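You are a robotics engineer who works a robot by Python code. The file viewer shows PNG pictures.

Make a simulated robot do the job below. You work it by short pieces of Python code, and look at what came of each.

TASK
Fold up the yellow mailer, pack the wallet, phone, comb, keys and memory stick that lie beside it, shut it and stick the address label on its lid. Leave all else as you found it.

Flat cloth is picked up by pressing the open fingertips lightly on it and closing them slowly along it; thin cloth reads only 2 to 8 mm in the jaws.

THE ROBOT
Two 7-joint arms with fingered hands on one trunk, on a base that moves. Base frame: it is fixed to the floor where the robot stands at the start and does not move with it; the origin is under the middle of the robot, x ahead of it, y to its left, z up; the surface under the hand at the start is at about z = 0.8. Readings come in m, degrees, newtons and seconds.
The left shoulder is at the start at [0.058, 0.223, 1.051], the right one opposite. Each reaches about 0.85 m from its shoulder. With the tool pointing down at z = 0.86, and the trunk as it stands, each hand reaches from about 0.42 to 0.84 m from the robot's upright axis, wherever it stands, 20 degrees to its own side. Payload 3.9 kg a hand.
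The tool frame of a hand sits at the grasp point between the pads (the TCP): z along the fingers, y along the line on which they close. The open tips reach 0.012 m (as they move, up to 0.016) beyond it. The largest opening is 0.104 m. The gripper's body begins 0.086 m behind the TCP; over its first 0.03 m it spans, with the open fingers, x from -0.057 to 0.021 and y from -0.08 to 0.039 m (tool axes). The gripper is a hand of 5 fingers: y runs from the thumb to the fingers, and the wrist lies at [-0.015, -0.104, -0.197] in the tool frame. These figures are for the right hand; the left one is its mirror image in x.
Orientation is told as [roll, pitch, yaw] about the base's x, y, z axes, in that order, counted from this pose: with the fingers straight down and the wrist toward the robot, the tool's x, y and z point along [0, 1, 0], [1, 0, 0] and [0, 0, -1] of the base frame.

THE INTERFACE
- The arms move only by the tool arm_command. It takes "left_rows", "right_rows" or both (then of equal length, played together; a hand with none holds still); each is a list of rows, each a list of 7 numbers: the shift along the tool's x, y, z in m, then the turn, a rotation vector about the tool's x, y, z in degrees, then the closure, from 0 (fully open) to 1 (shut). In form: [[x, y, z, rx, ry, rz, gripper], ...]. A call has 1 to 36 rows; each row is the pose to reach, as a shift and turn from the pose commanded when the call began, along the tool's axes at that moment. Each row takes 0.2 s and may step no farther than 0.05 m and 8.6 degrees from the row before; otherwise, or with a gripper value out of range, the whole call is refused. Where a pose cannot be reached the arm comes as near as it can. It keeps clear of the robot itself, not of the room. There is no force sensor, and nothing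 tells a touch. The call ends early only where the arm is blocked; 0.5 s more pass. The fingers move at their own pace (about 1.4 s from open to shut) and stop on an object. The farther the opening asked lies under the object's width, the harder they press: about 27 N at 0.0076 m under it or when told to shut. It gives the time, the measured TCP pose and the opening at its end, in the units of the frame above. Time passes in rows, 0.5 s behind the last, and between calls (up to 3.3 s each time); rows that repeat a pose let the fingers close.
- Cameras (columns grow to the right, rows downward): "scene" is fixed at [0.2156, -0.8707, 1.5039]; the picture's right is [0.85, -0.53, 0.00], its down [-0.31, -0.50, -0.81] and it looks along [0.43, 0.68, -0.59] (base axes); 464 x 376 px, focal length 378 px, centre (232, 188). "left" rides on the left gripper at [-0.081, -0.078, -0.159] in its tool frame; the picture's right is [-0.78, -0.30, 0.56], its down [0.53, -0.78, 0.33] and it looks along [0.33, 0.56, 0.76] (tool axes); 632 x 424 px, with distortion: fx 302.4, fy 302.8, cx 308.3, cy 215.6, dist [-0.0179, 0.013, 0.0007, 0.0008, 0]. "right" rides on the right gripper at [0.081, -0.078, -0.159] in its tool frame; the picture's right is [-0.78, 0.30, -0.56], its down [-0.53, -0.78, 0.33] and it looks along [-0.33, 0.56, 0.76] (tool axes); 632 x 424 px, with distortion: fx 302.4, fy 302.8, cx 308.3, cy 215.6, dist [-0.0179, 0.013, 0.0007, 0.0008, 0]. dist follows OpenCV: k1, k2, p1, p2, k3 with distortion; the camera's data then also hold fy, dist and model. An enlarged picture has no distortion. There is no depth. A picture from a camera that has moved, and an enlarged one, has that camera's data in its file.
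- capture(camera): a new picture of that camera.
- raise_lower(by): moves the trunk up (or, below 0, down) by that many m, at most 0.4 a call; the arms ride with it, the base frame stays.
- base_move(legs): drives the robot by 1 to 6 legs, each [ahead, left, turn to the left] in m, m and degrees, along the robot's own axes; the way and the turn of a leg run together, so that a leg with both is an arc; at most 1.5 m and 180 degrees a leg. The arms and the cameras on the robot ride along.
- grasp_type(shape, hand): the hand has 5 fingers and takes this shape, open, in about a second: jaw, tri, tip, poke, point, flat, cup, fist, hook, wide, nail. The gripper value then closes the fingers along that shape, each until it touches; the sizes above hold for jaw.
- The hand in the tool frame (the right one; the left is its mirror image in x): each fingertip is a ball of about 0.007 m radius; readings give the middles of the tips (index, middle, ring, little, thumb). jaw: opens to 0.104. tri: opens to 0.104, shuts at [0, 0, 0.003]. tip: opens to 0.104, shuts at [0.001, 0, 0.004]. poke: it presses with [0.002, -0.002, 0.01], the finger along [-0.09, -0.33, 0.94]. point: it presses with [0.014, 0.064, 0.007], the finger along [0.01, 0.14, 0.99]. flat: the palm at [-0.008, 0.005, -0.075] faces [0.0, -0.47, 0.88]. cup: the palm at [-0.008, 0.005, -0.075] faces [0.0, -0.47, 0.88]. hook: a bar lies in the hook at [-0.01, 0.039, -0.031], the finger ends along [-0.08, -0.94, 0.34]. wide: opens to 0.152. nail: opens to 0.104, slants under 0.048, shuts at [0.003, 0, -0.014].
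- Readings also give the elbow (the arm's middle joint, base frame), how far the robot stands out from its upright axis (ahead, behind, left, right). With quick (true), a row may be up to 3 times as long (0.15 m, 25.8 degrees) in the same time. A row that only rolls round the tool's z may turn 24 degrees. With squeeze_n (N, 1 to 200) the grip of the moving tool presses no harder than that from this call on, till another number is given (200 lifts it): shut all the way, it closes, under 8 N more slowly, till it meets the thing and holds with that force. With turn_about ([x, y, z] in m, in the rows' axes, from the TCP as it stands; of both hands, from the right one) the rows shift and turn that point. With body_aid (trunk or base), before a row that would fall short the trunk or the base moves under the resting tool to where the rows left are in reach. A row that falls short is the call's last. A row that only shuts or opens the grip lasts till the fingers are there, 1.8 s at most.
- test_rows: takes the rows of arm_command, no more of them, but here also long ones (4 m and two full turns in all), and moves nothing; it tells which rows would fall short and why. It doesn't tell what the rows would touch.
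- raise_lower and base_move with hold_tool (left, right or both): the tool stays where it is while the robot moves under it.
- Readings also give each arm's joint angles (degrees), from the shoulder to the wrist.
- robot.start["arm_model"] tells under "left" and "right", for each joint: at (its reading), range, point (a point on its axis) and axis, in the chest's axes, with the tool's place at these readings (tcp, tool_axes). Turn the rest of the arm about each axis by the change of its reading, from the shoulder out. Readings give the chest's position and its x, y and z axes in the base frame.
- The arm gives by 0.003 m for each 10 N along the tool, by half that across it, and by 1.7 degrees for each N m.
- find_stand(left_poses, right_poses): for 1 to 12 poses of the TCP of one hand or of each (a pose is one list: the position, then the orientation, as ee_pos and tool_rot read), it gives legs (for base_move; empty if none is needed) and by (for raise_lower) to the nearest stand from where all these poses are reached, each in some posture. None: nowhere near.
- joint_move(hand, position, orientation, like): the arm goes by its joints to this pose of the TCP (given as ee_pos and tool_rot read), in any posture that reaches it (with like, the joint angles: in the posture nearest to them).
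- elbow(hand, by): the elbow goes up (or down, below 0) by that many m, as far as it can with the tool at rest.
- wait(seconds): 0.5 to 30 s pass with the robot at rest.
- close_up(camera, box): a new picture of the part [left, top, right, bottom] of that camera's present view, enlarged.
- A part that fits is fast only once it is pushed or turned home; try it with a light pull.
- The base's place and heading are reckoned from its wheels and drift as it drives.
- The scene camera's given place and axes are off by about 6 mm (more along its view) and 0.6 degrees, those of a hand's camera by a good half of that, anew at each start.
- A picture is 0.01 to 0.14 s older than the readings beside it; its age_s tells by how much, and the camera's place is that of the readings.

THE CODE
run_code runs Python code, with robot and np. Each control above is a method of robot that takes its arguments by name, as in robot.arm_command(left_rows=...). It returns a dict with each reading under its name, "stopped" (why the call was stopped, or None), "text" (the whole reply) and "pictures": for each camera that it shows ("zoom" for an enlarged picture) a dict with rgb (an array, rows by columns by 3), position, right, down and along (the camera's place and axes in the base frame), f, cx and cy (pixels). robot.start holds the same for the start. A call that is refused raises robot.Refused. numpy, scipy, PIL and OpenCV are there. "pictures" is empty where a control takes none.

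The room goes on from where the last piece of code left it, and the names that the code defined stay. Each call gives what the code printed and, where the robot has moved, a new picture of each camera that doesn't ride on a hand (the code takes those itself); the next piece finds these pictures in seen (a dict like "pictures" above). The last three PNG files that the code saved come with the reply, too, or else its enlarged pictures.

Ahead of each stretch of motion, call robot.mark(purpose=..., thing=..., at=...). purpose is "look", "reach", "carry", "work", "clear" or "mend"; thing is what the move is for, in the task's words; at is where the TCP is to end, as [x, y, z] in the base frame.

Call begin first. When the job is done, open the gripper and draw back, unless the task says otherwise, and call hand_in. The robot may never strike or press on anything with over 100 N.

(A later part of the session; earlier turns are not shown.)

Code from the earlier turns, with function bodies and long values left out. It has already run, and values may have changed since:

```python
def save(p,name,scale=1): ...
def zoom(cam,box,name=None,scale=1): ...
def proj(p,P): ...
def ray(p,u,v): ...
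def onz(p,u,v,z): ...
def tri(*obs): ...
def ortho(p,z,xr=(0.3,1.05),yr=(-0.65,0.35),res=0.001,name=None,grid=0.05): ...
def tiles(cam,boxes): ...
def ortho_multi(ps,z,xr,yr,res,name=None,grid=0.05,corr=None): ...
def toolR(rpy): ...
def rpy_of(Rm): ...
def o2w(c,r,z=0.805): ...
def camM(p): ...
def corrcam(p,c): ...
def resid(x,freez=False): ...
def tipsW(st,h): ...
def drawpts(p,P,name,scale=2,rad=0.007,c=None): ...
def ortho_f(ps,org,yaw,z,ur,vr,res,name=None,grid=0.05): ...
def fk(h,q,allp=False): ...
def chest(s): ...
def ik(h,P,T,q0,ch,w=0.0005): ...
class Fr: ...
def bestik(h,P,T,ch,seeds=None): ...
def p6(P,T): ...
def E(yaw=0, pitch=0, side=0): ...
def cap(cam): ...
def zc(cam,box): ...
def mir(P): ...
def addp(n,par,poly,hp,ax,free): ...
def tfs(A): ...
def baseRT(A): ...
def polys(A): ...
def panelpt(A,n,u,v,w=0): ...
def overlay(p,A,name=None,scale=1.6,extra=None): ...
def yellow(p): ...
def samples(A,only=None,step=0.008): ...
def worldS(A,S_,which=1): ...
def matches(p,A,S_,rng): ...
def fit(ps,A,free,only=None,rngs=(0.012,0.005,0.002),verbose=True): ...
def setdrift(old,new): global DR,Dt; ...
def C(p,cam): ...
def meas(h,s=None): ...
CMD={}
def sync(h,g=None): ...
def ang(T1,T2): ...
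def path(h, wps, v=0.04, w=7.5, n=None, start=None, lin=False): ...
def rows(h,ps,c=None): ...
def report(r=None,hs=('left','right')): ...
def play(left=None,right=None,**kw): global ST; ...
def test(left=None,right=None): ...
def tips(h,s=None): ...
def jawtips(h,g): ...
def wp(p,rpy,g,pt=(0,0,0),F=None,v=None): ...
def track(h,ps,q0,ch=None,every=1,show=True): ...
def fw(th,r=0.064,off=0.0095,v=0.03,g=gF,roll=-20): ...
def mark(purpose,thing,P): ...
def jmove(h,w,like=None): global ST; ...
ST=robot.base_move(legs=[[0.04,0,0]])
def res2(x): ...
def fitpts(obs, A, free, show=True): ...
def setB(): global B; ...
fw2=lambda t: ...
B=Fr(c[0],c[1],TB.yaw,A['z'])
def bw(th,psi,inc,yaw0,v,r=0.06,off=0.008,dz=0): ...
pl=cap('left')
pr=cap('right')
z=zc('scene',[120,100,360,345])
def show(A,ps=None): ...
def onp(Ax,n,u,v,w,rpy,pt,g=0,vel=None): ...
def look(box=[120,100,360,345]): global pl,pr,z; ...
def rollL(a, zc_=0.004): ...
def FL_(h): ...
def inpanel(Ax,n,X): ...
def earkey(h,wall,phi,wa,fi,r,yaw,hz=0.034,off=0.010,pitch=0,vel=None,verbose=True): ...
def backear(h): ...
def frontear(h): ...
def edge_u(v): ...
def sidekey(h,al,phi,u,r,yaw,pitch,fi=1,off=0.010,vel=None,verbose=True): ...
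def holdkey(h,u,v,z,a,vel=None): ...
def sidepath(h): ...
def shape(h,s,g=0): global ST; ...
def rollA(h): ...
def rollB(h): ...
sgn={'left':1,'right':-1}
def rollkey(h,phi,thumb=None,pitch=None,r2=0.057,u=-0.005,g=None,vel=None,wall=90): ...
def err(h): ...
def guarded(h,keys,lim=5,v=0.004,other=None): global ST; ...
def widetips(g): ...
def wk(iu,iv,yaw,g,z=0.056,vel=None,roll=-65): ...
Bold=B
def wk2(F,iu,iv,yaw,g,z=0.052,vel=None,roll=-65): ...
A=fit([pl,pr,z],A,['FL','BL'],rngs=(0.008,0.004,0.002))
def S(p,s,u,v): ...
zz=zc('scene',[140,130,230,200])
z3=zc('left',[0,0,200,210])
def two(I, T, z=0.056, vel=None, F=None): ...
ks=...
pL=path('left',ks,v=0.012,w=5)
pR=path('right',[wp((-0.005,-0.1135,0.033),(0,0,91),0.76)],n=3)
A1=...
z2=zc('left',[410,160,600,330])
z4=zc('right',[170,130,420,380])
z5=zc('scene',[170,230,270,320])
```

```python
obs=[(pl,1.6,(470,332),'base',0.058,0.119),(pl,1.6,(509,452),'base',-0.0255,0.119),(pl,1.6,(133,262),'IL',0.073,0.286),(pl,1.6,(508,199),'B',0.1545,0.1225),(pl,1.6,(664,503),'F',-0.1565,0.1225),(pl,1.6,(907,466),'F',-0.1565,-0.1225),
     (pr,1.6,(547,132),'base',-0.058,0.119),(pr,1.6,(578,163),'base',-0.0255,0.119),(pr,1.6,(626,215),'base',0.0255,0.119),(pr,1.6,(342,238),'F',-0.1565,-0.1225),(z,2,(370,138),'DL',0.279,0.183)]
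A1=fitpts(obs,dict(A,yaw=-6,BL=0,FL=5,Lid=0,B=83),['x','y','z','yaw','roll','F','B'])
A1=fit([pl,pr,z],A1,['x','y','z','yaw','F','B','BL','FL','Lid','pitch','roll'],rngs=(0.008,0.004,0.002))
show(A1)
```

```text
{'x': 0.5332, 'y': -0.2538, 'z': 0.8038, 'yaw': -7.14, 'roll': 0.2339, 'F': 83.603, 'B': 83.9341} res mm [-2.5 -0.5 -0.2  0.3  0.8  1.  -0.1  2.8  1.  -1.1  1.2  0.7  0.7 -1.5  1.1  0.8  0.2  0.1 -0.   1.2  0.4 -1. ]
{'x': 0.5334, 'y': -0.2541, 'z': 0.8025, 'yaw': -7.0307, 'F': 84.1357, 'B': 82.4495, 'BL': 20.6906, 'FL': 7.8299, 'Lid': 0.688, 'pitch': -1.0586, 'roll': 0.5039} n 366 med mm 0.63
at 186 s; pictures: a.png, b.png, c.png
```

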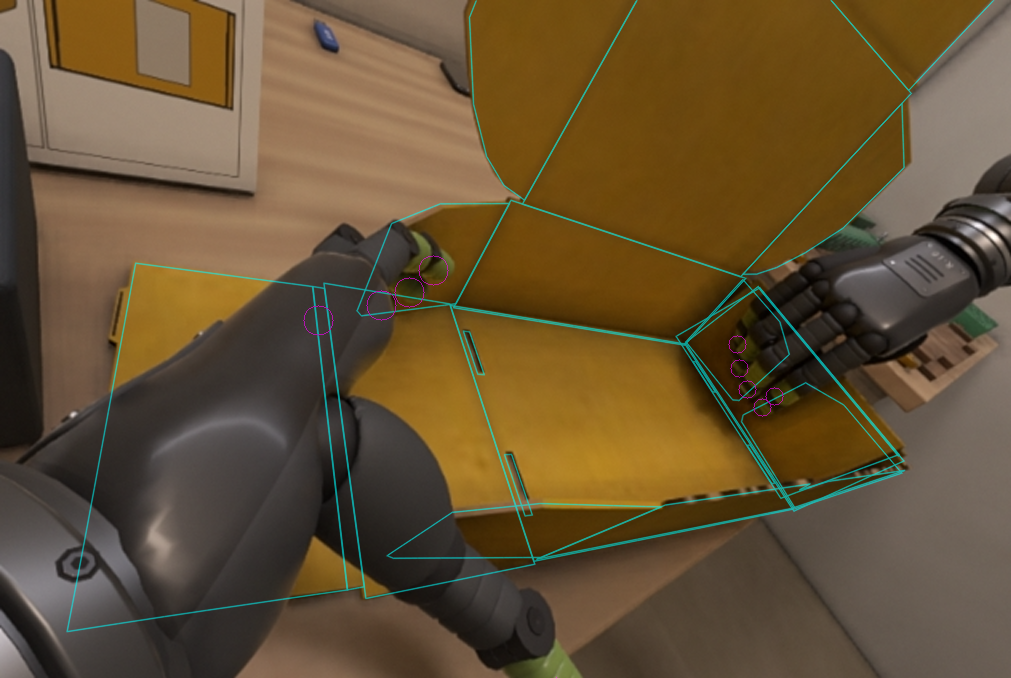

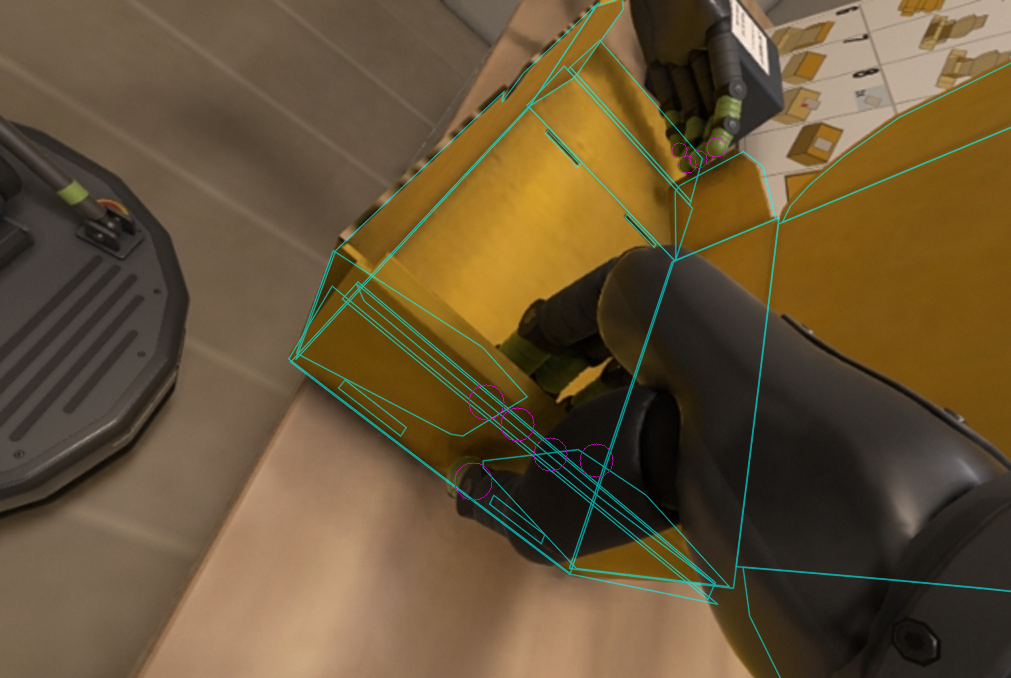

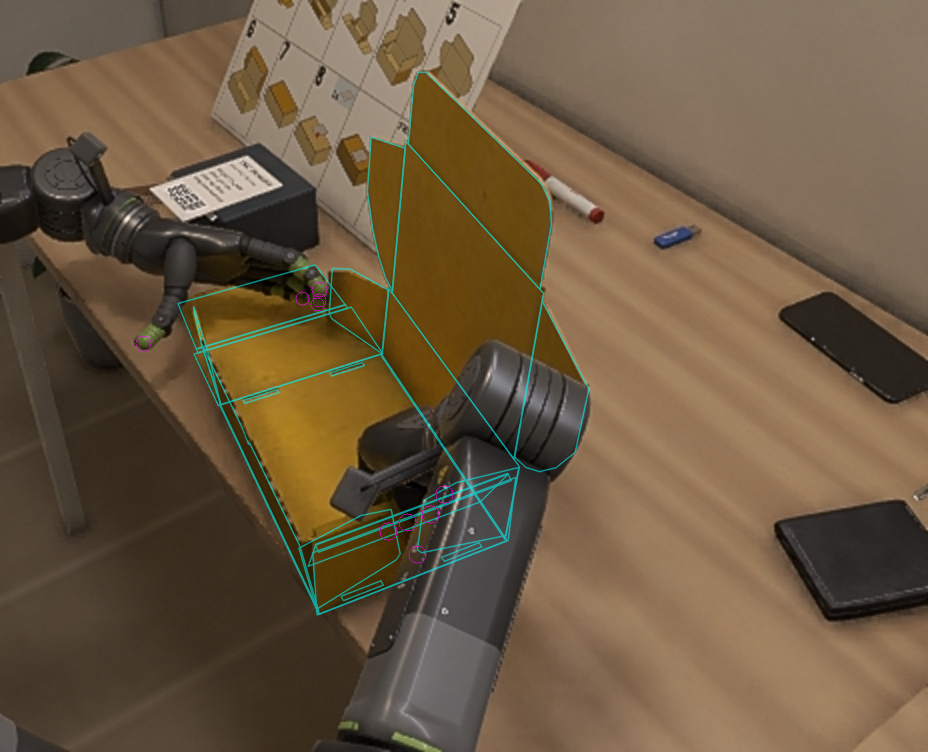

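```python
A=dict(A1,z=0.8036,roll=0,pitch=0,SR=86,MR=65,IR=70); setB(); report()
BF=Fr(0.494,-0.272,8.0,0.8036)
def hold(F,u,v,z,g=0.15,vel=None,h='right'): return wp((u,v,z),(0,0,-90*sgn[h]),g,(0,0,0.003),F=F,v=vel)
kR=[wp((-0.005,-0.100,0.046),(0,0,94),0.32,v=0.02),wp((-0.008,-0.092,0.106),(0,0,91),0.2),wp((-0.010,-0.025,0.100),(0,0,90),0.15),hold(B,-0.010,0.0,0.03),hold(B,-0.010,0.0,0.0025,vel=0.015)]
pR=path('right',kR,v=0.04)
kL=[wk2(Bold if False else B,0.036,0.197,-3,0.0,z=0.058),two((0.078,0.222),(-0.087,0.238),0.056,F=BF)]
print([np.round(k[0]+k[1]@widetips(0)[0],3) for k in kL], np.round(tips('left')[0],3))
pL=path('left',kL,v=0.02,w=4)
test(pL,pR); q=track('right',pR,ST['right_joint angles'],every=3)
print(sgn)
```

```text
left box [-0.0441  0.1609  0.0454] rpy [-65.6  -0.7   0.2] err mm [1.3 0.3 3.7] deg 0.9 gap 0.1517 q [ 12.  42. -19.  89. 111. -50.  -4.]
right box [-0.0042 -0.1163  0.0346] rpy [-0.1  0.2 98.5] err mm [1.9 0.  1.6] deg 0.5 gap 0.0165 q [  34.   26.  -32.   96. -112.   87.  131.]
[array([ 0.593, -0.063,  0.862]), array([ 0.54 , -0.041,  0.86 ])] [ 0.592 -0.088  0.861]
10 rows: every row is in reach
left fingertips at the last pose, as now bent (base frame): [[0.541, -0.04, 0.864], [0.541, -0.035, 0.847], [0.542, -0.025, 0.834], [0.534, 0.002, 0.826], [0.376, -0.047, 0.857]]
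right fingertips at the last pose, as now bent (base frame): [[0.521, -0.238, 0.807], [0.538, -0.241, 0.806], [0.554, -0.248, 0.81], [0.568, -0.248, 0.822], [0.523, -0.27, 0.807]]
0 [  35.   25.  -32.   96. -113.   86.  132.] err 0.000 0.0 margin 29 elbow [-0.19 -0.41  0.14] wrist [ 0.02 -0.21  0.23]
3 [  39.   23.  -31.  102. -114.   91.  145.] err 0.000 0.0 margin 24 elbow [-0.17 -0.4   0.15] wrist [ 0.01 -0.2   0.29]
6 [  42.   13.  -38.   94. -123.   86.  149.] err 0.000 0.0 margin 23 elbow [-0.16 -0.33  0.15] wrist [ 0.   -0.11  0.27]
9 [  37.   12.  -41.   87. -126.   77.  143.] err 0.000 0.0 margin 29 elbow [-0.18 -0.33  0.13] wrist [ 0.  -0.1  0.2]
{'left': 1, 'right': -1}
at 186 s; pictures: scene
```

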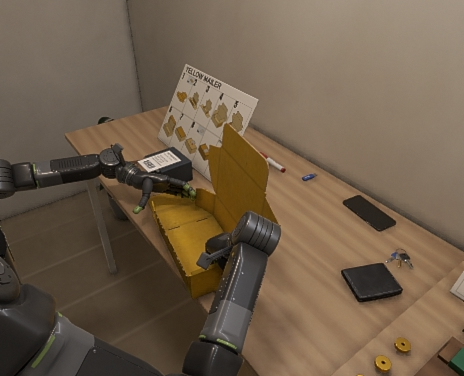

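```python
kR=[wp((-0.005,-0.102,0.048),(0,0,94),0.30,v=0.018),wp((-0.008,-0.094,0.112),(0,0,91),0.2),wp((-0.010,-0.020,0.106),(0,0,90),0.15),hold(B,-0.010,0.002,0.03),hold(B,-0.010,0.002,0.002,vel=0.012)]
pR=path('right',kR,v=0.035)
pL=path('left',kL[1:],v=0.016,w=4)
mark('mend','mailer',kR[-1][0])
r=play(pL,pR)
look(); A1=fit([pl,pr,z],A,['x','y','yaw','F','B','BL','FL','Lid','SR','MR'],rngs=(0.008,0.004,0.002)); show(A1); print(B.b(tips('right')))
```

```text
["left joints allow a turn about the tool's z of: [150.0, -180.0]", "right joints allow a turn about the tool's z of: [30.0, -350.0]"]
t 188.9
left box [-0.098   0.1864  0.048 ] rpy [-65.9  -0.5  10.3] err mm [ 0.8 -0.9  3.3] deg 1.0 gap 0.1517 q [ -7.  49.  -9. 102. 114. -37.  -2.]
right box [-0.0091  0.003   0.0105] rpy [-0.3 -0.6 89.9] err mm [0.9 1.  5.5] deg 0.7 gap 0.0863 q [  37.   12.  -42.   88. -126.   77.  144.]
{'x': 0.5371, 'y': -0.241, 'yaw': -8.9571, 'F': 80.4068, 'B': 83.1596, 'BL': 22.5553, 'FL': 0.9736, 'Lid': -0.2542, 'SR': 84.3118, 'MR': 69.4678} n 307 med mm 0.70
[[-0.0152  0.0542  0.0067]
 [ 0.0021  0.0534  0.0077]
 [ 0.0183  0.0544  0.0124]
 [ 0.0333  0.0546  0.028 ]
 [-0.0094 -0.0488  0.0069]]
at 189 s; pictures: scene, a.png, b.png, c.png
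```

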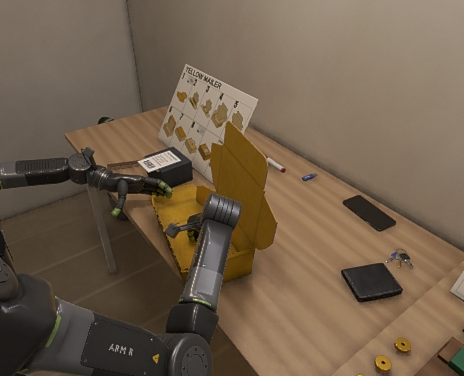

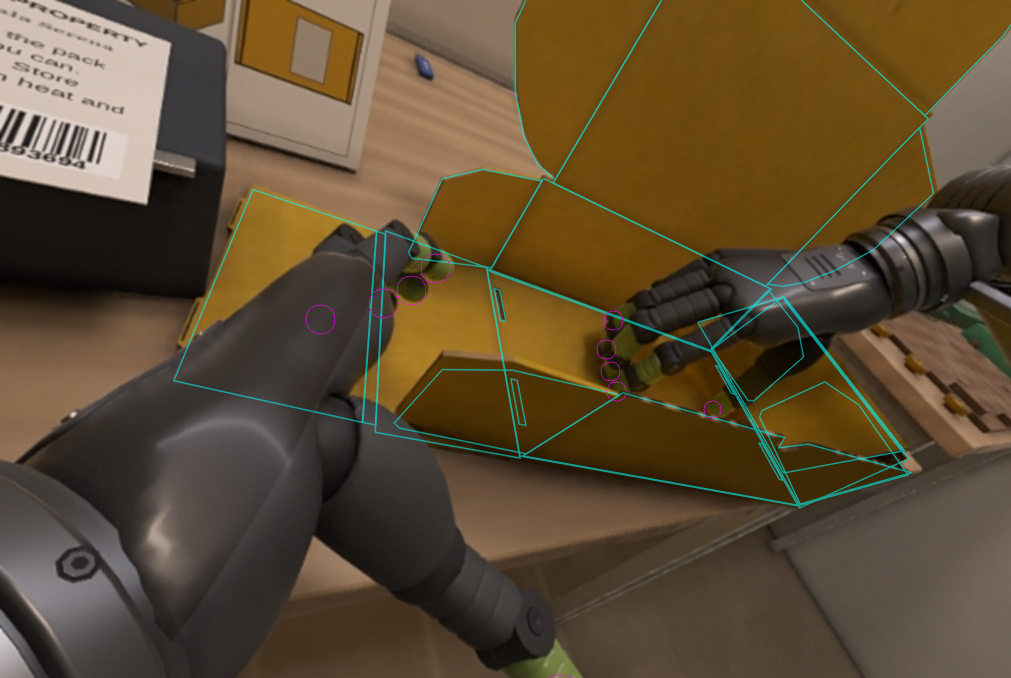

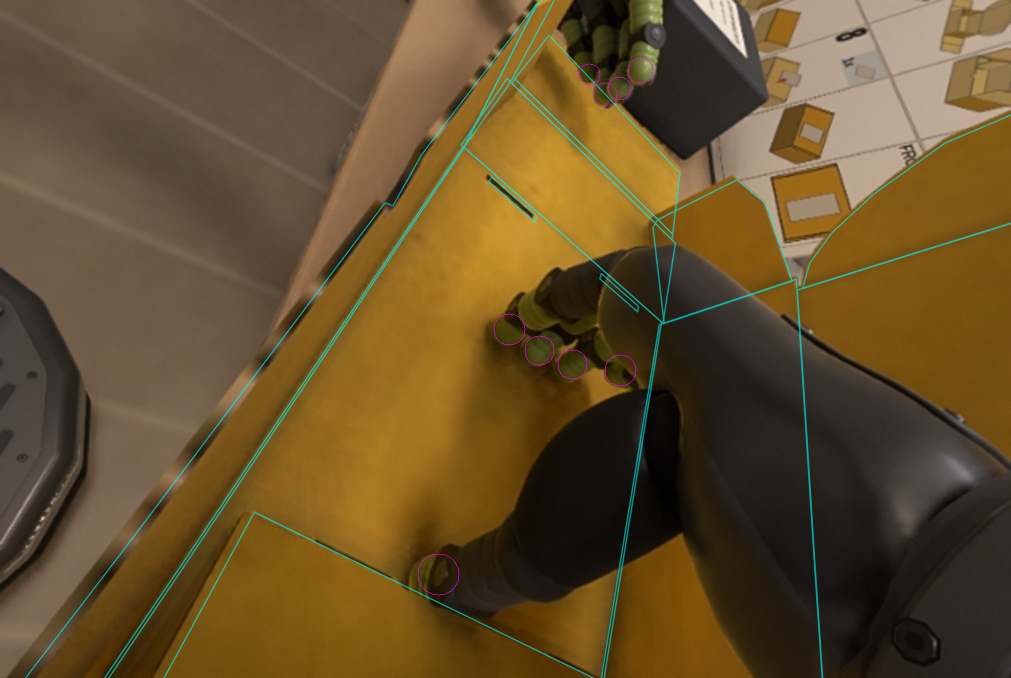

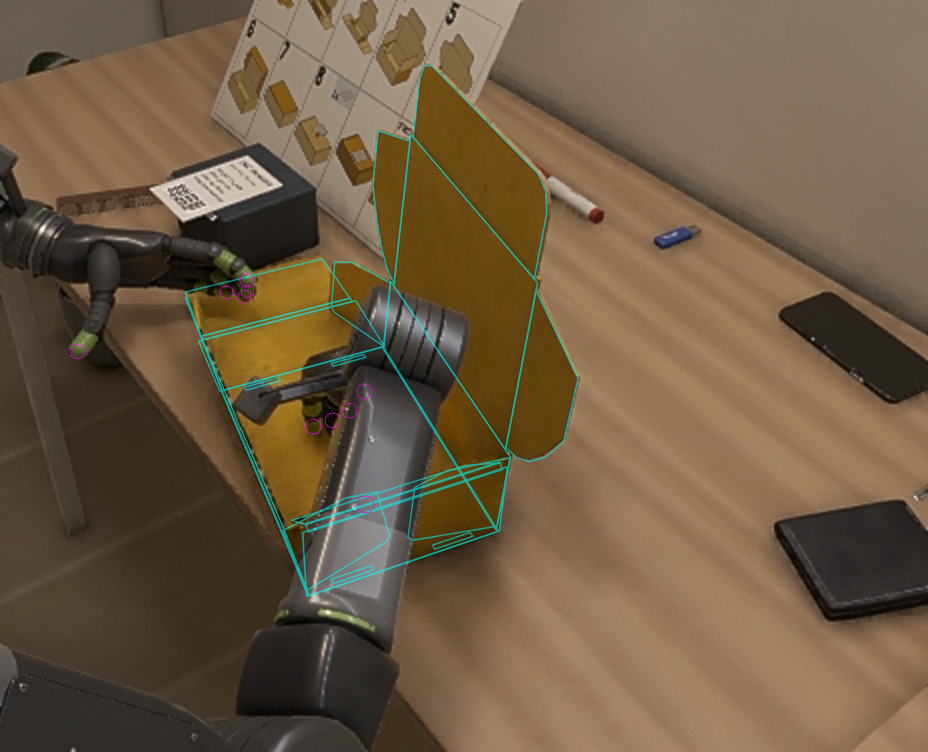

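```python
A=dict(A1,FL=8); setB()
def carryframe(h,F0,F1,dz=0,g=None,vel=None):
    P,T,gg=CMD[h]; p=F0.b(P); Tl=F0.R.T@T
    return (F1.w(p+np.array([0,0,dz])),F1.R@Tl,gg if g is None else g)+((vel,) if vel else ())
Bm=Fr(0.527,-0.258,-4,0.8036)
k0=carryframe('right',B,B,-0.001); k1=carryframe('right',B,Bm,-0.001); k2=carryframe('right',B,BF,-0.002)
mark('mend','mailer',k2[0])
r=play(right=path('right',[k1,k2],v=0.012,w=3.5))
look(); A1=fit([pl,pr,z],dict(A,x=0.494,y=-0.272,yaw=8),['x','y','yaw','F','B','BL','FL','Lid','SR','MR'],rngs=(0.012,0.006,0.003,0.002)); show(A1)
```

```text
["right joints allow a turn about the tool's z of: [50.0, -340.0]"]
t 190.8
left box [-0.1057  0.1697  0.0479] rpy [-65.9  -0.5  12.3] err mm [ 1.  -0.6  3.2] deg 1.0 gap 0.1517 q [ -7.  49.  -9. 102. 114. -37.  -2.]
right box [-0.043  -0.0473  0.0105] rpy [ -0.6  -0.8 108.7] err mm [2.5 4.9 7.5] deg 1.0 gap 0.085 q [  36.   17.  -41.   92. -115.   83.  129.]
{'x': 0.4988, 'y': -0.2674, 'yaw': 4.9422, 'F': 85.8294, 'B': 90.1671, 'BL': 21.1407, 'FL': 8.0, 'Lid': -8.6146, 'SR': 84.0008, 'MR': 69.8872} n 81 med mm 1.01
at 191 s; pictures: scene, a.png, b.png, c.png
```

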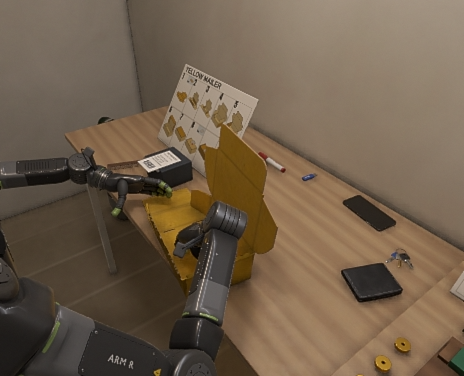

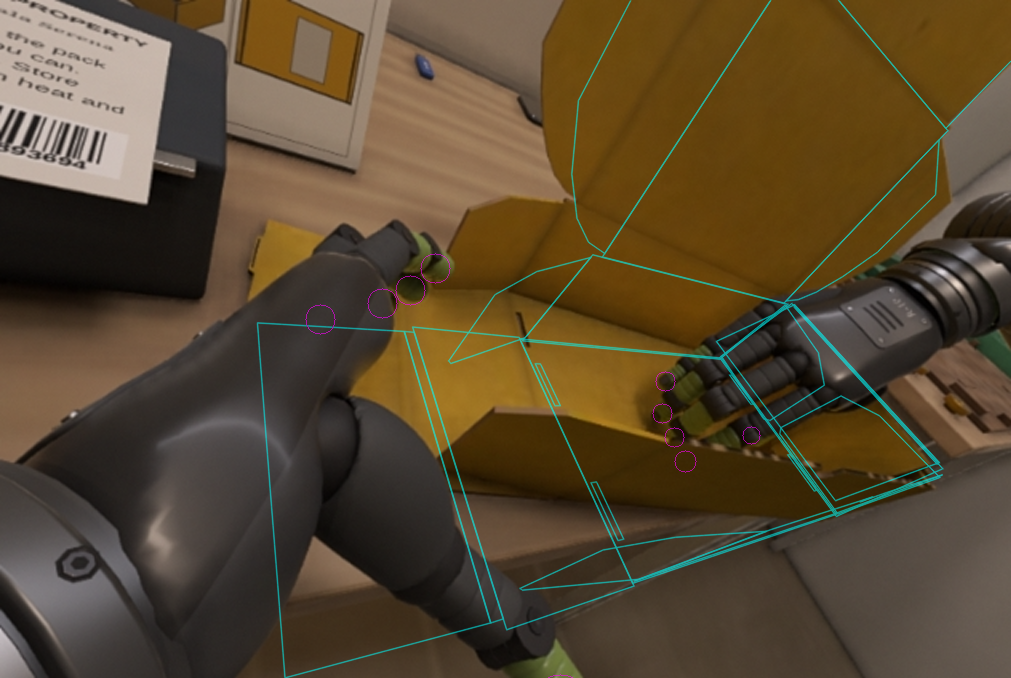

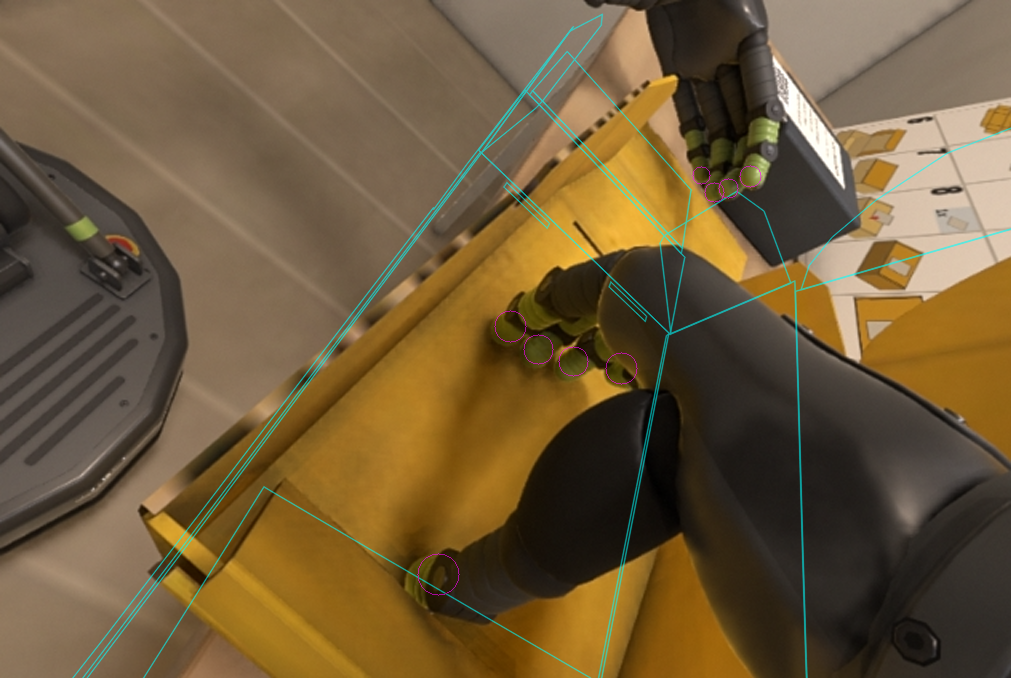

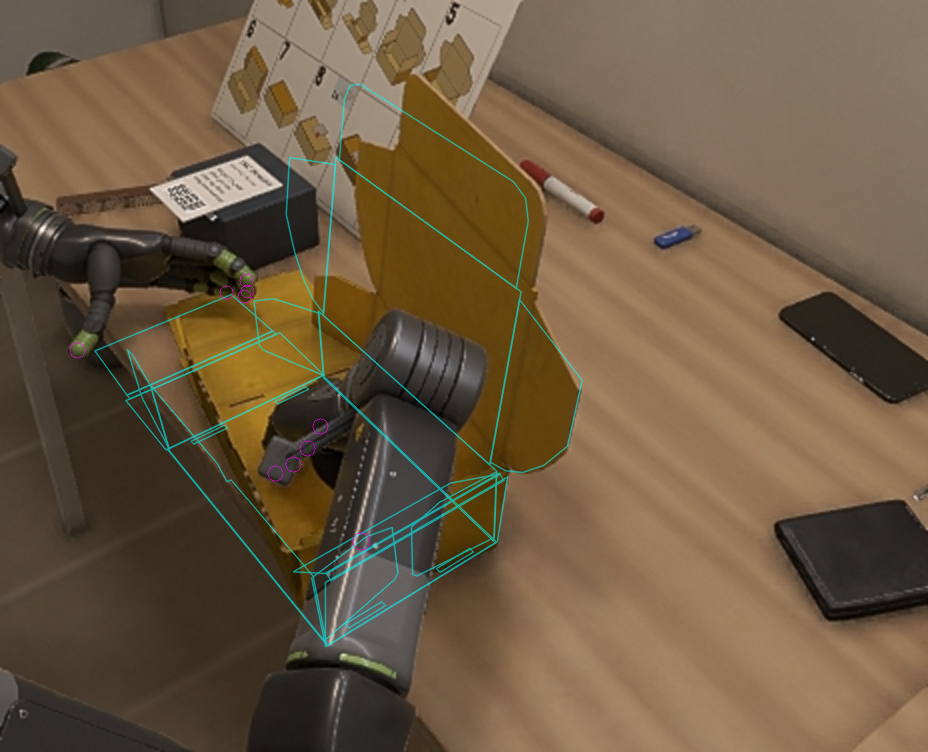

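```python
obs=[(pl,1.6,(518,313),'base',0.058,0.119),(pl,1.6,(268,220),'IL',0.073,0.286),(pl,1.6,(566,199),'B',0.1545,0.1225),(pl,1.6,(660,442),'F',-0.1565,0.1225),(pl,1.6,(940,487),'F',-0.1565,-0.1225),
     (pr,1.6,(575,223),'base',-0.058,0.119),(pr,1.6,(143,506),'F',-0.1565,-0.1225),(z,2,(357,140),'DL',0.279,0.183),(z,2,(167,308),'IL',-0.073,0.286)]
A1=fitpts(obs,dict(A,yaw=-6),['x','y','yaw','F','B'])
A1=fit([pl,pr,z],A1,['x','y','yaw','F','B','BL','FL','Lid','SR','MR'],rngs=(0.006,0.004,0.002))
A=A1; setB(); show(A1); report(); print(B.b(tips('right'))); print(B.b(tips('left'))); print([round(edge_u(v),3) for v in(-0.125,0,0.125,0.2,0.286)])
```

```text
{'x': 0.5211, 'y': -0.2549, 'yaw': -6.8949, 'F': 80.5278, 'B': 84.1311} res mm [-0.4 -1.   0.7 -0.1 -1.4  2.9  4.6 -2.  -2.5  1.6  1.3  1.1  0.9 -1.9  0.6  1.4 -1.5 -0.2]
{'x': 0.5193, 'y': -0.2554, 'yaw': -6.4973, 'F': 82.9544, 'B': 82.4297, 'BL': 22.9518, 'FL': 4.81, 'Lid': 0.1769, 'SR': 81.9543, 'MR': 75.2506} n 309 med mm 0.59
left box [-0.0822  0.1904  0.0479] rpy [-65.9  -0.5   9.8] err mm [ 1.  -0.6  3.2] deg 1.0 gap 0.1517 q [ -7.  49.  -9. 102. 114. -37.  -2.]
right box [-0.0289 -0.029   0.0105] rpy [ -0.6  -0.8 106.2] err mm [2.8 4.8 7.5] deg 1.0 gap 0.085 q [  36.   17.  -41.   92. -115.   83.  129.]
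[[-0.049   0.0184  0.0068]
 [-0.0325  0.0204  0.0085]
 [-0.017   0.0279  0.0127]
 [-0.0027  0.0322  0.0284]
 [-0.0144 -0.0801  0.0072]]
[[-0.0032  0.2156  0.06  ]
 [-0.0028  0.2209  0.0435]
 [-0.0035  0.2304  0.0314]
 [-0.0141  0.2565  0.022 ]
 [-0.167   0.1896  0.0533]]
[np.float64(-0.056), np.float64(-0.079), np.float64(-0.102), np.float64(-0.115), np.float64(-0.131)]
at 191 s; pictures: a.png, b.png, c.png
```

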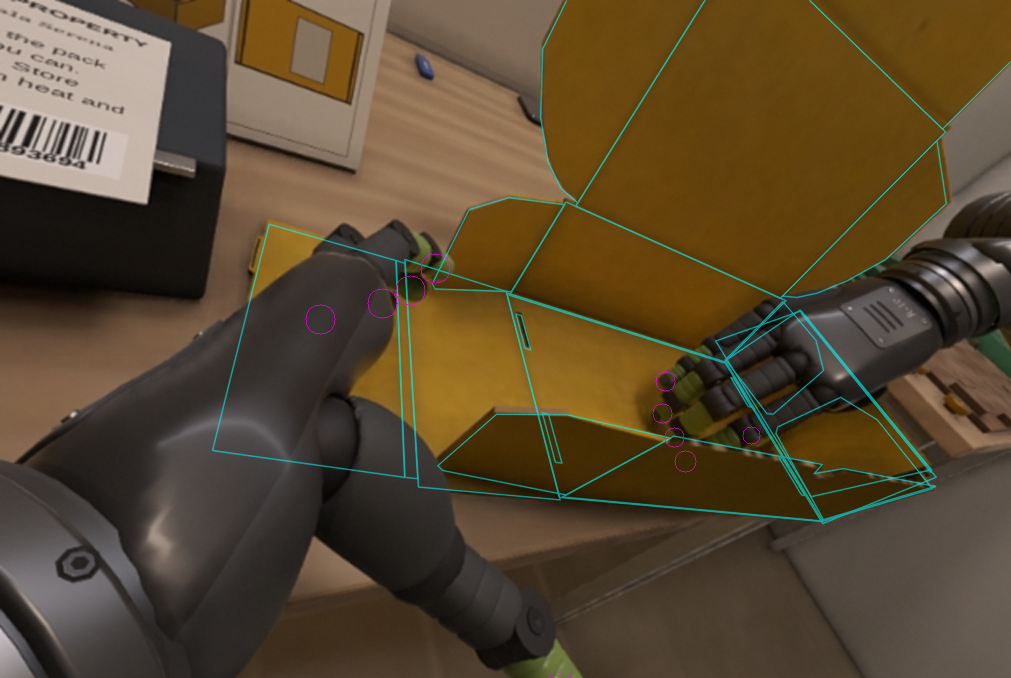

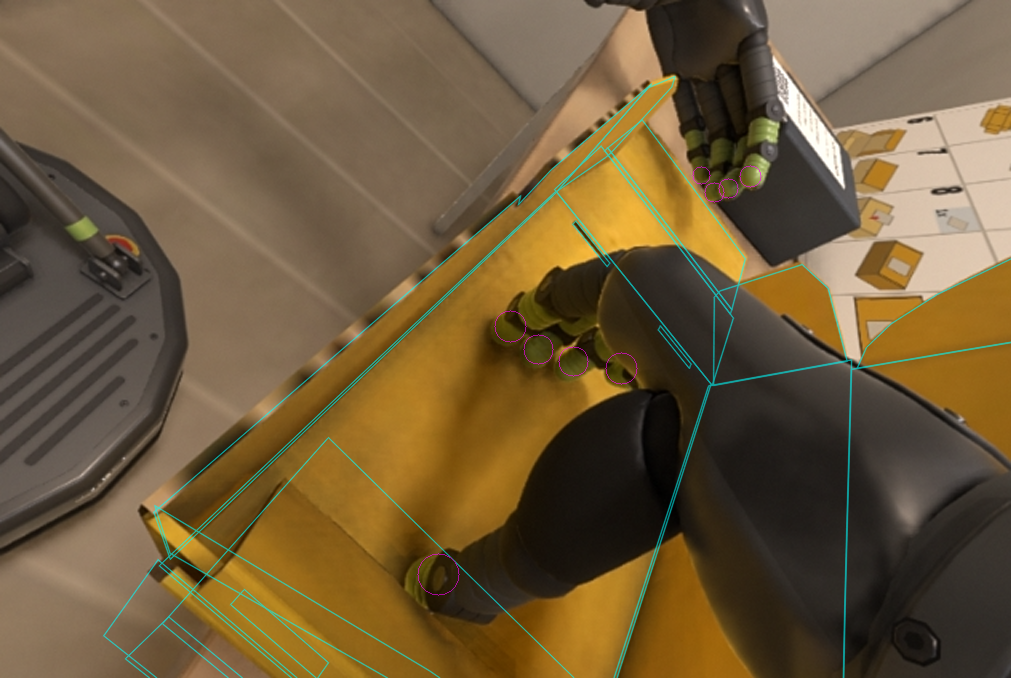

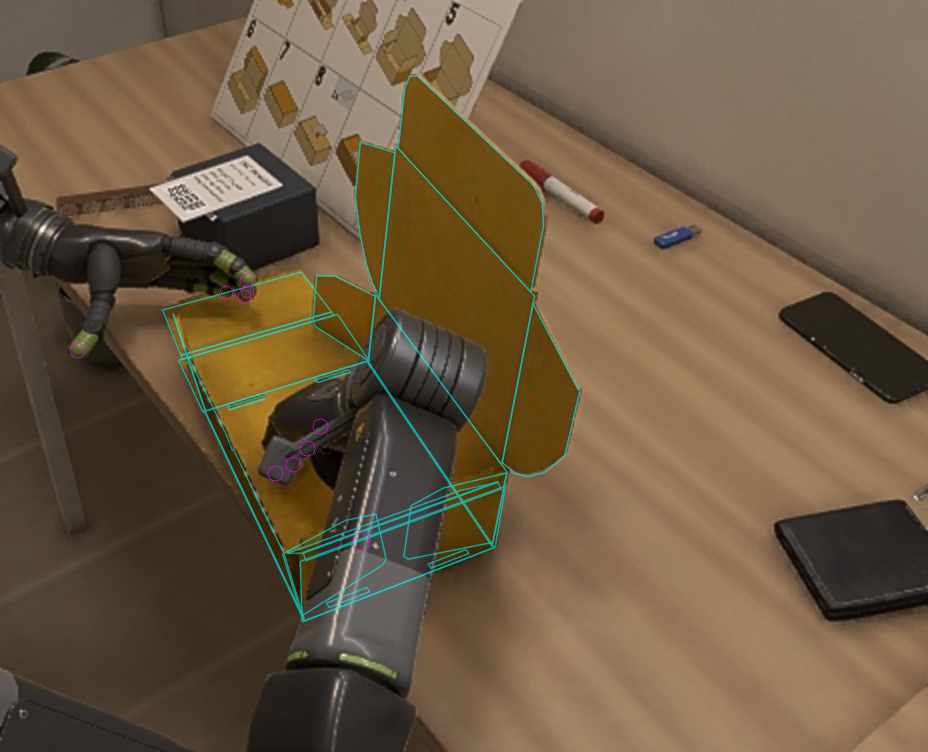

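```python
BF=Fr(0.494,-0.2575,6.5,0.8036); Bh=Fr(0.507,-0.2565,0,0.8036)
kL=[wk2(B,-0.045,0.190,5,0.55,z=0.052),wk2(B,-0.068,0.166,0,0.84,z=0.050)]
kL2=[wk2(Bh,-0.073,0.166,0,0.84,z=0.050),wk2(BF,-0.073,0.166,0,0.84,z=0.050)]
kL3=[two((-0.015,0.205),(-0.100,0.196),0.052,F=BF),two((0.074,0.209),(-0.092,0.204),0.052,F=BF)]
pL1=path('left',kL,v=0.025); pL2=path('left',kL2,v=0.014,w=3.5,start=pL1[-1]); pL3=path('left',kL3,v=0.025,start=pL2[-1])
pR1=path('right',[carryframe('right',B,B,0.010),hold(B,-0.014,-0.008,0.018,0.33)],n=len(pL1))
pR2=path('right',[hold(BF,-0.006,-0.005,0.016,0.35)],n=len(pL2),start=pR1[-1])
pR3=path('right',[hold(BF,-0.006,-0.005,0.001,0.35)],n=3,start=pR2[-1])
test(pL1+pL2+pL3,pR1+pR2+pR3)
mark('mend','mailer',kL3[-1][0])
r=play(pL1+pL2+pL3,pR1+pR2+pR3)
look(); A1=fit([pl,pr,z],dict(A,x=0.494,y=-0.2575,yaw=6.5,MR=68),['x','y','yaw','F','B','BL','FL','Lid'],rngs=(0.012,0.006,0.003,0.002)); show(A1)
```

```text
18 rows: every row is in reach
left fingertips at the last pose, as now bent (base frame): [[0.544, -0.041, 0.86], [0.544, -0.035, 0.843], [0.544, -0.025, 0.83], [0.534, 0.001, 0.821], [0.381, -0.064, 0.853]]
right fingertips at the last pose, as now bent (base frame): [[0.479, -0.213, 0.805], [0.495, -0.214, 0.806], [0.512, -0.21, 0.809], [0.527, -0.207, 0.825], [0.495, -0.316, 0.807]]
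["left joints allow a turn about the tool's z of: [170.0, 0.0]", "right joints allow a turn about the tool's z of: [50.0, -350.0]"]
t 195.1
left box [-0.0747  0.1848  0.0429] rpy [-65.8  -0.4  15. ] err mm [2.3 1.6 2.3] deg 1.1 gap 0.1022 q [ -8.  49. -12. 105. 109. -29.   3.]
right box [-0.0285 -0.0092  0.0111] rpy [ -0.3  -0.2 102.7] err mm [1.1 2.  7.1] deg 0.5 gap 0.0644 q [  37.   14.  -42.   92. -118.   82.  134.]
{'x': 0.4925, 'y': -0.2678, 'yaw': 4.65, 'F': 81.8727, 'B': 82.0068, 'BL': 24.7126, 'FL': 1.4033, 'Lid': 0.594} n 313 med mm 0.42
at 196 s; pictures: scene, a.png, b.png, c.png
```

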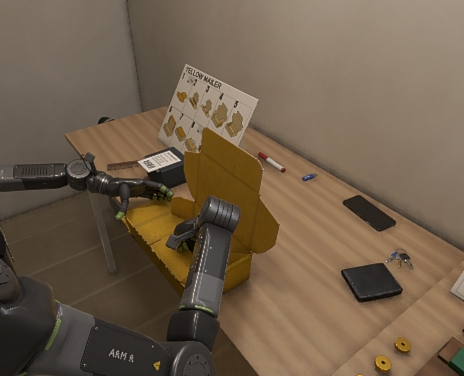

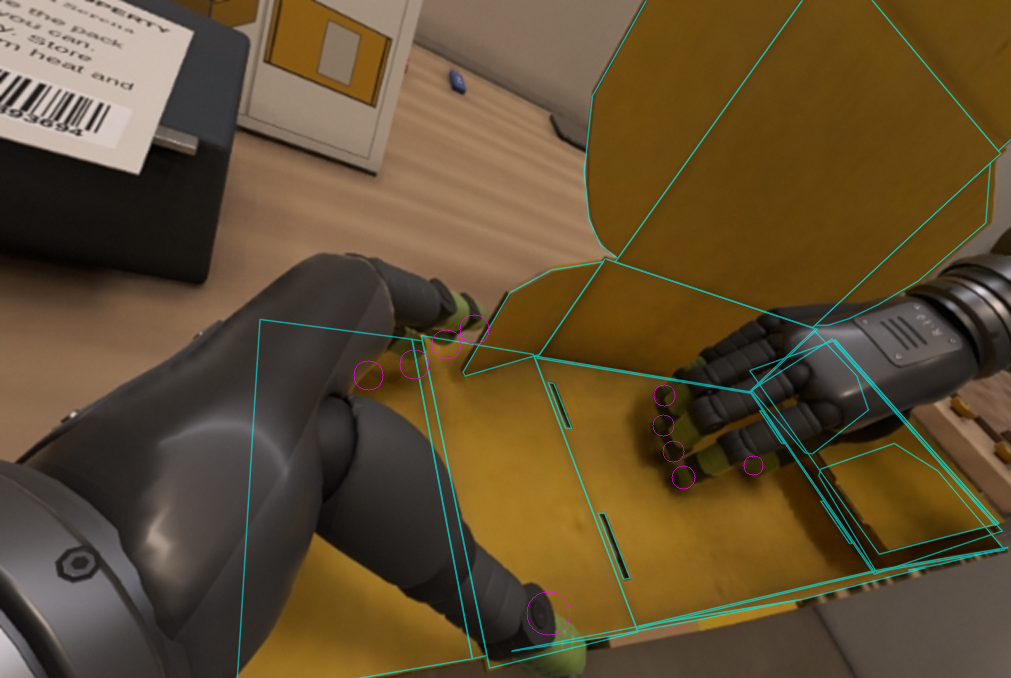

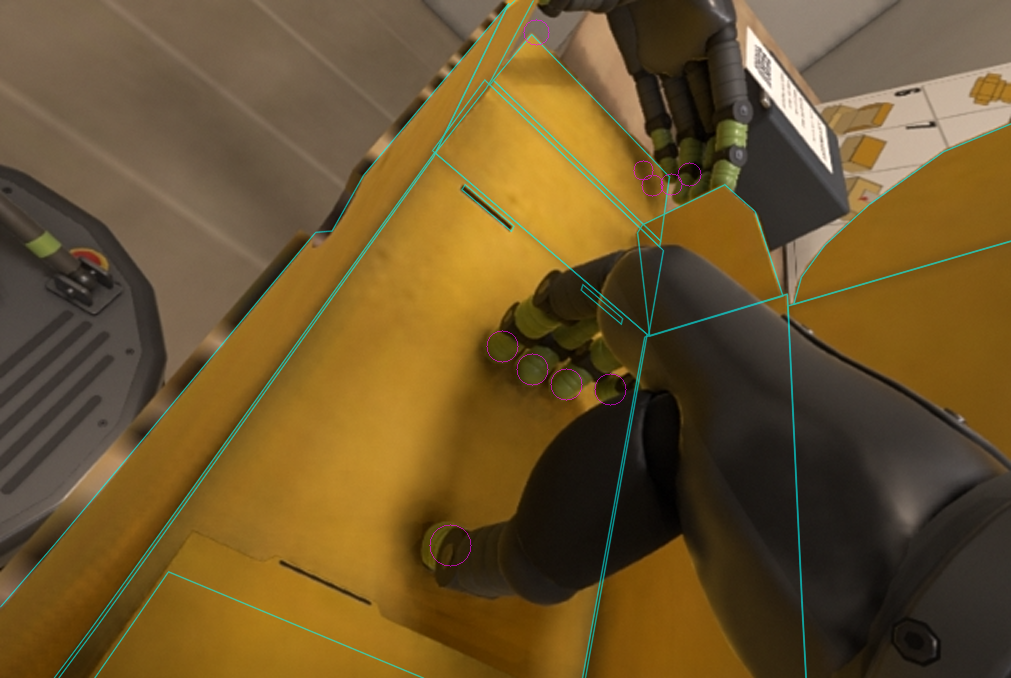

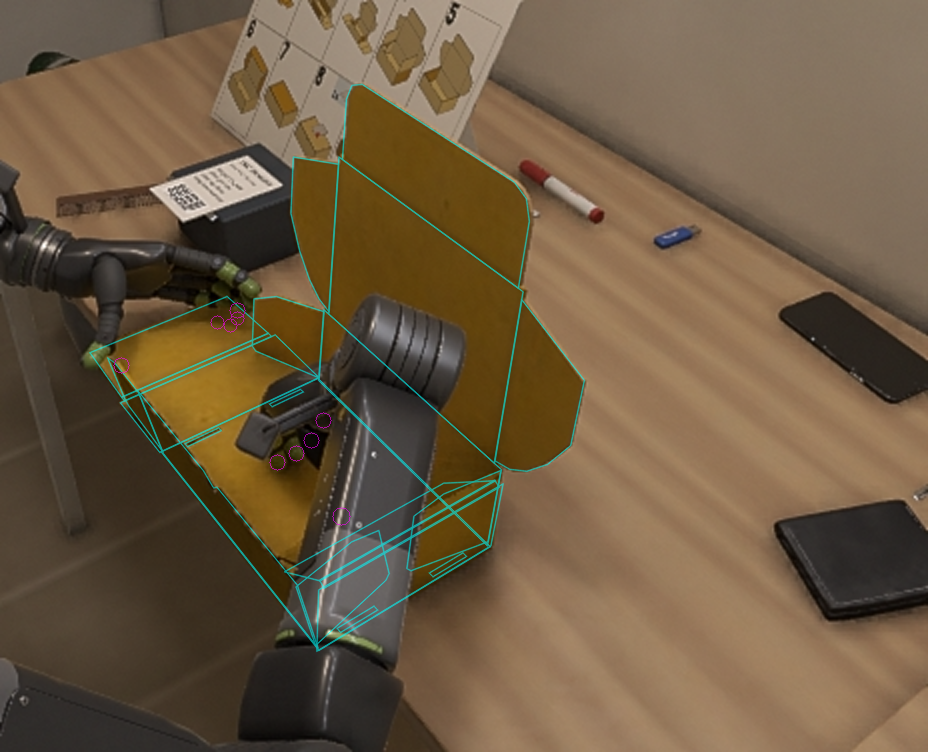

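```python
A=A1; setB()
look(); A=fit([pl,pr,z],A,['x','y','yaw','F','B','BL','FL','Lid'],rngs=(0.006,0.003,0.002)); setB()
P,T=meas('left'); X=P+widetips(0)@T.T; print(B.b(X)); report()
print([round(edge_u(v),3) for v in(-0.125,0,0.125,0.2,0.286)])
for n,u in(('FL',-0.1385),('BL',0.1385)): print(n,B.b(panelpt(A,n,u,0.197)))
overlay(pl,A,'a.png',extra=X); overlay(pr,A,'b.png',extra=X); overlay(z,A,'c.png',2,extra=X)
```

```text
{'x': 0.4921, 'y': -0.2676, 'yaw': 4.6016, 'F': 81.9802, 'B': 81.7103, 'BL': 24.2867, 'FL': 2.947, 'Lid': 0.8836} n 313 med mm 0.47
[[ 0.0724  0.2217  0.0547]
 [-0.0934  0.2128  0.0481]]
left box [-0.0097  0.2058  0.0429] rpy [-65.8  -0.4   3.9] err mm [2.6 1.1 2.3] deg 1.1 gap 0.1022 q [ -8.  49. -12. 105. 109. -29.   3.]
right box [-0.0017  0.0065  0.0111] rpy [-0.3 -0.2 91.6] err mm [1.4 1.7 7.1] deg 0.5 gap 0.0644 q [  37.   14.  -42.   92. -118.   82.  134.]
[np.float64(-0.052), np.float64(-0.05), np.float64(-0.048), np.float64(-0.047), np.float64(-0.046)]
FL [-0.0825  0.1969  0.0591]
BL [0.0563 0.1901 0.0629]
at 196 s; pictures: a.png, b.png, c.png
```

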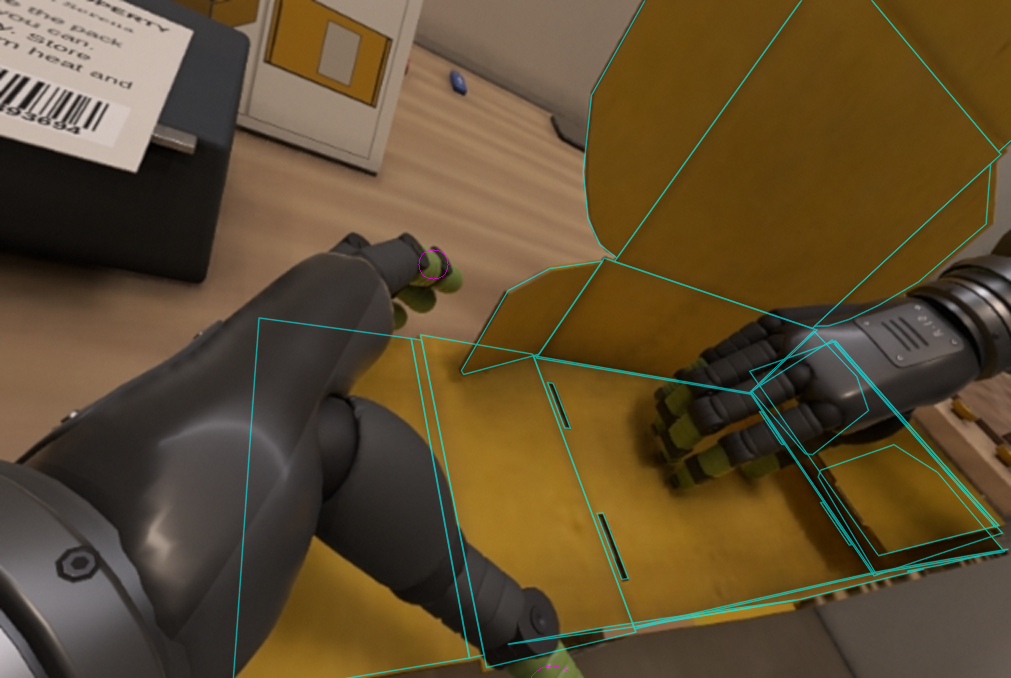

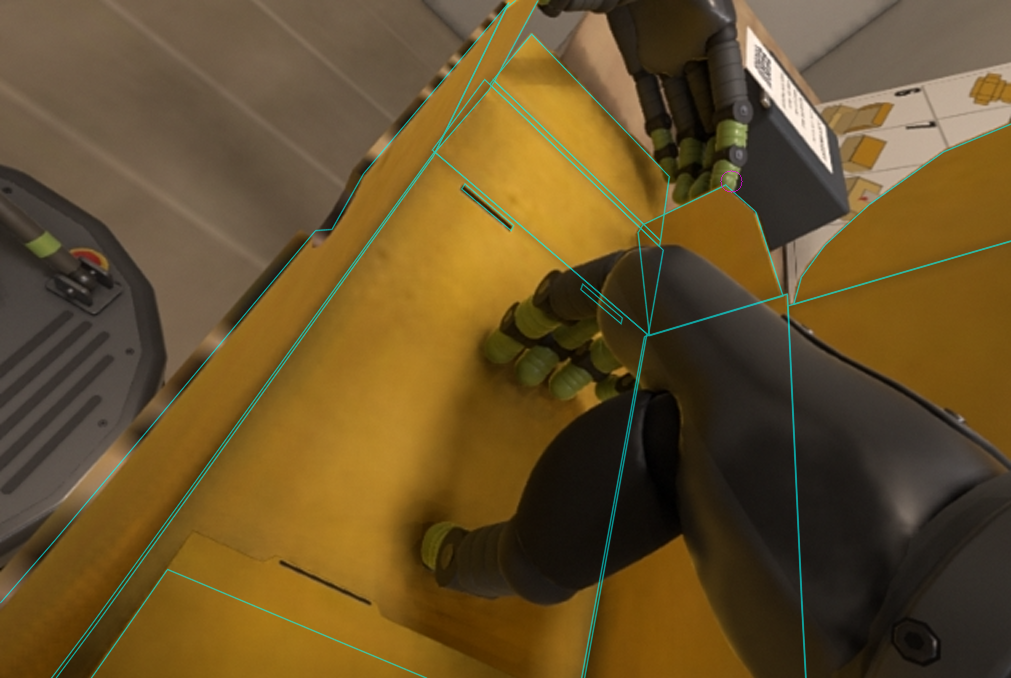

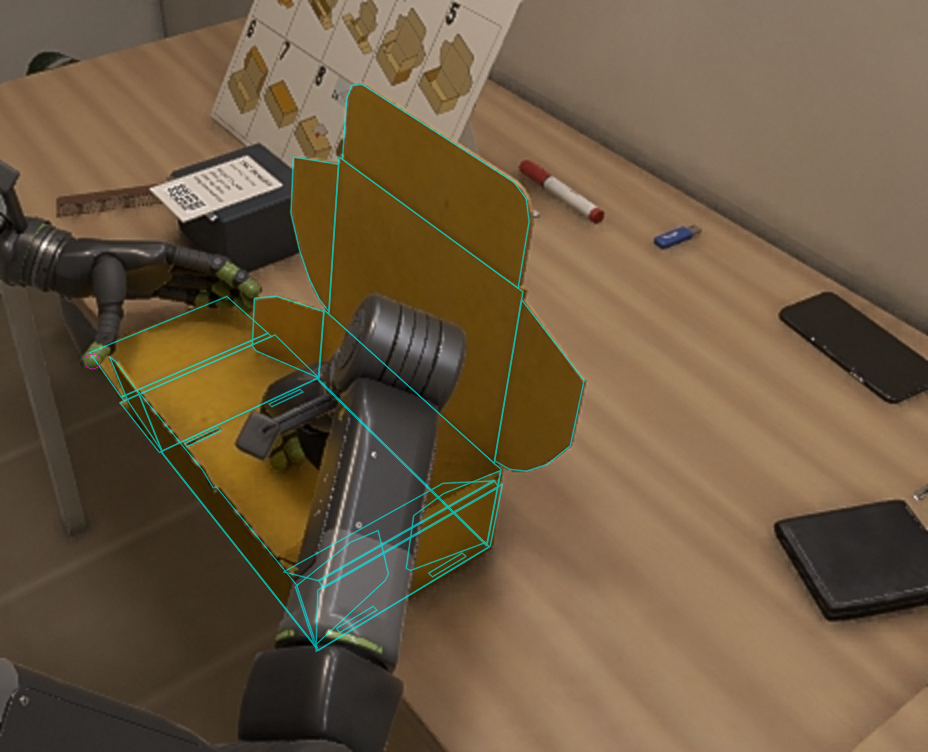

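```python
z3=zc('left',[250,300,435,424]); save(z3,'a.png',1.5)
z4=zc('scene',[110,165,200,240]); save(z4,'b.png',1.5)
z5=zc('right',[290,0,490,134]); save(z5,'c.png',1.5); print(CMD['left'][2])
```

```text
0.0
at 196 s; pictures: a.png, b.png, c.png
```

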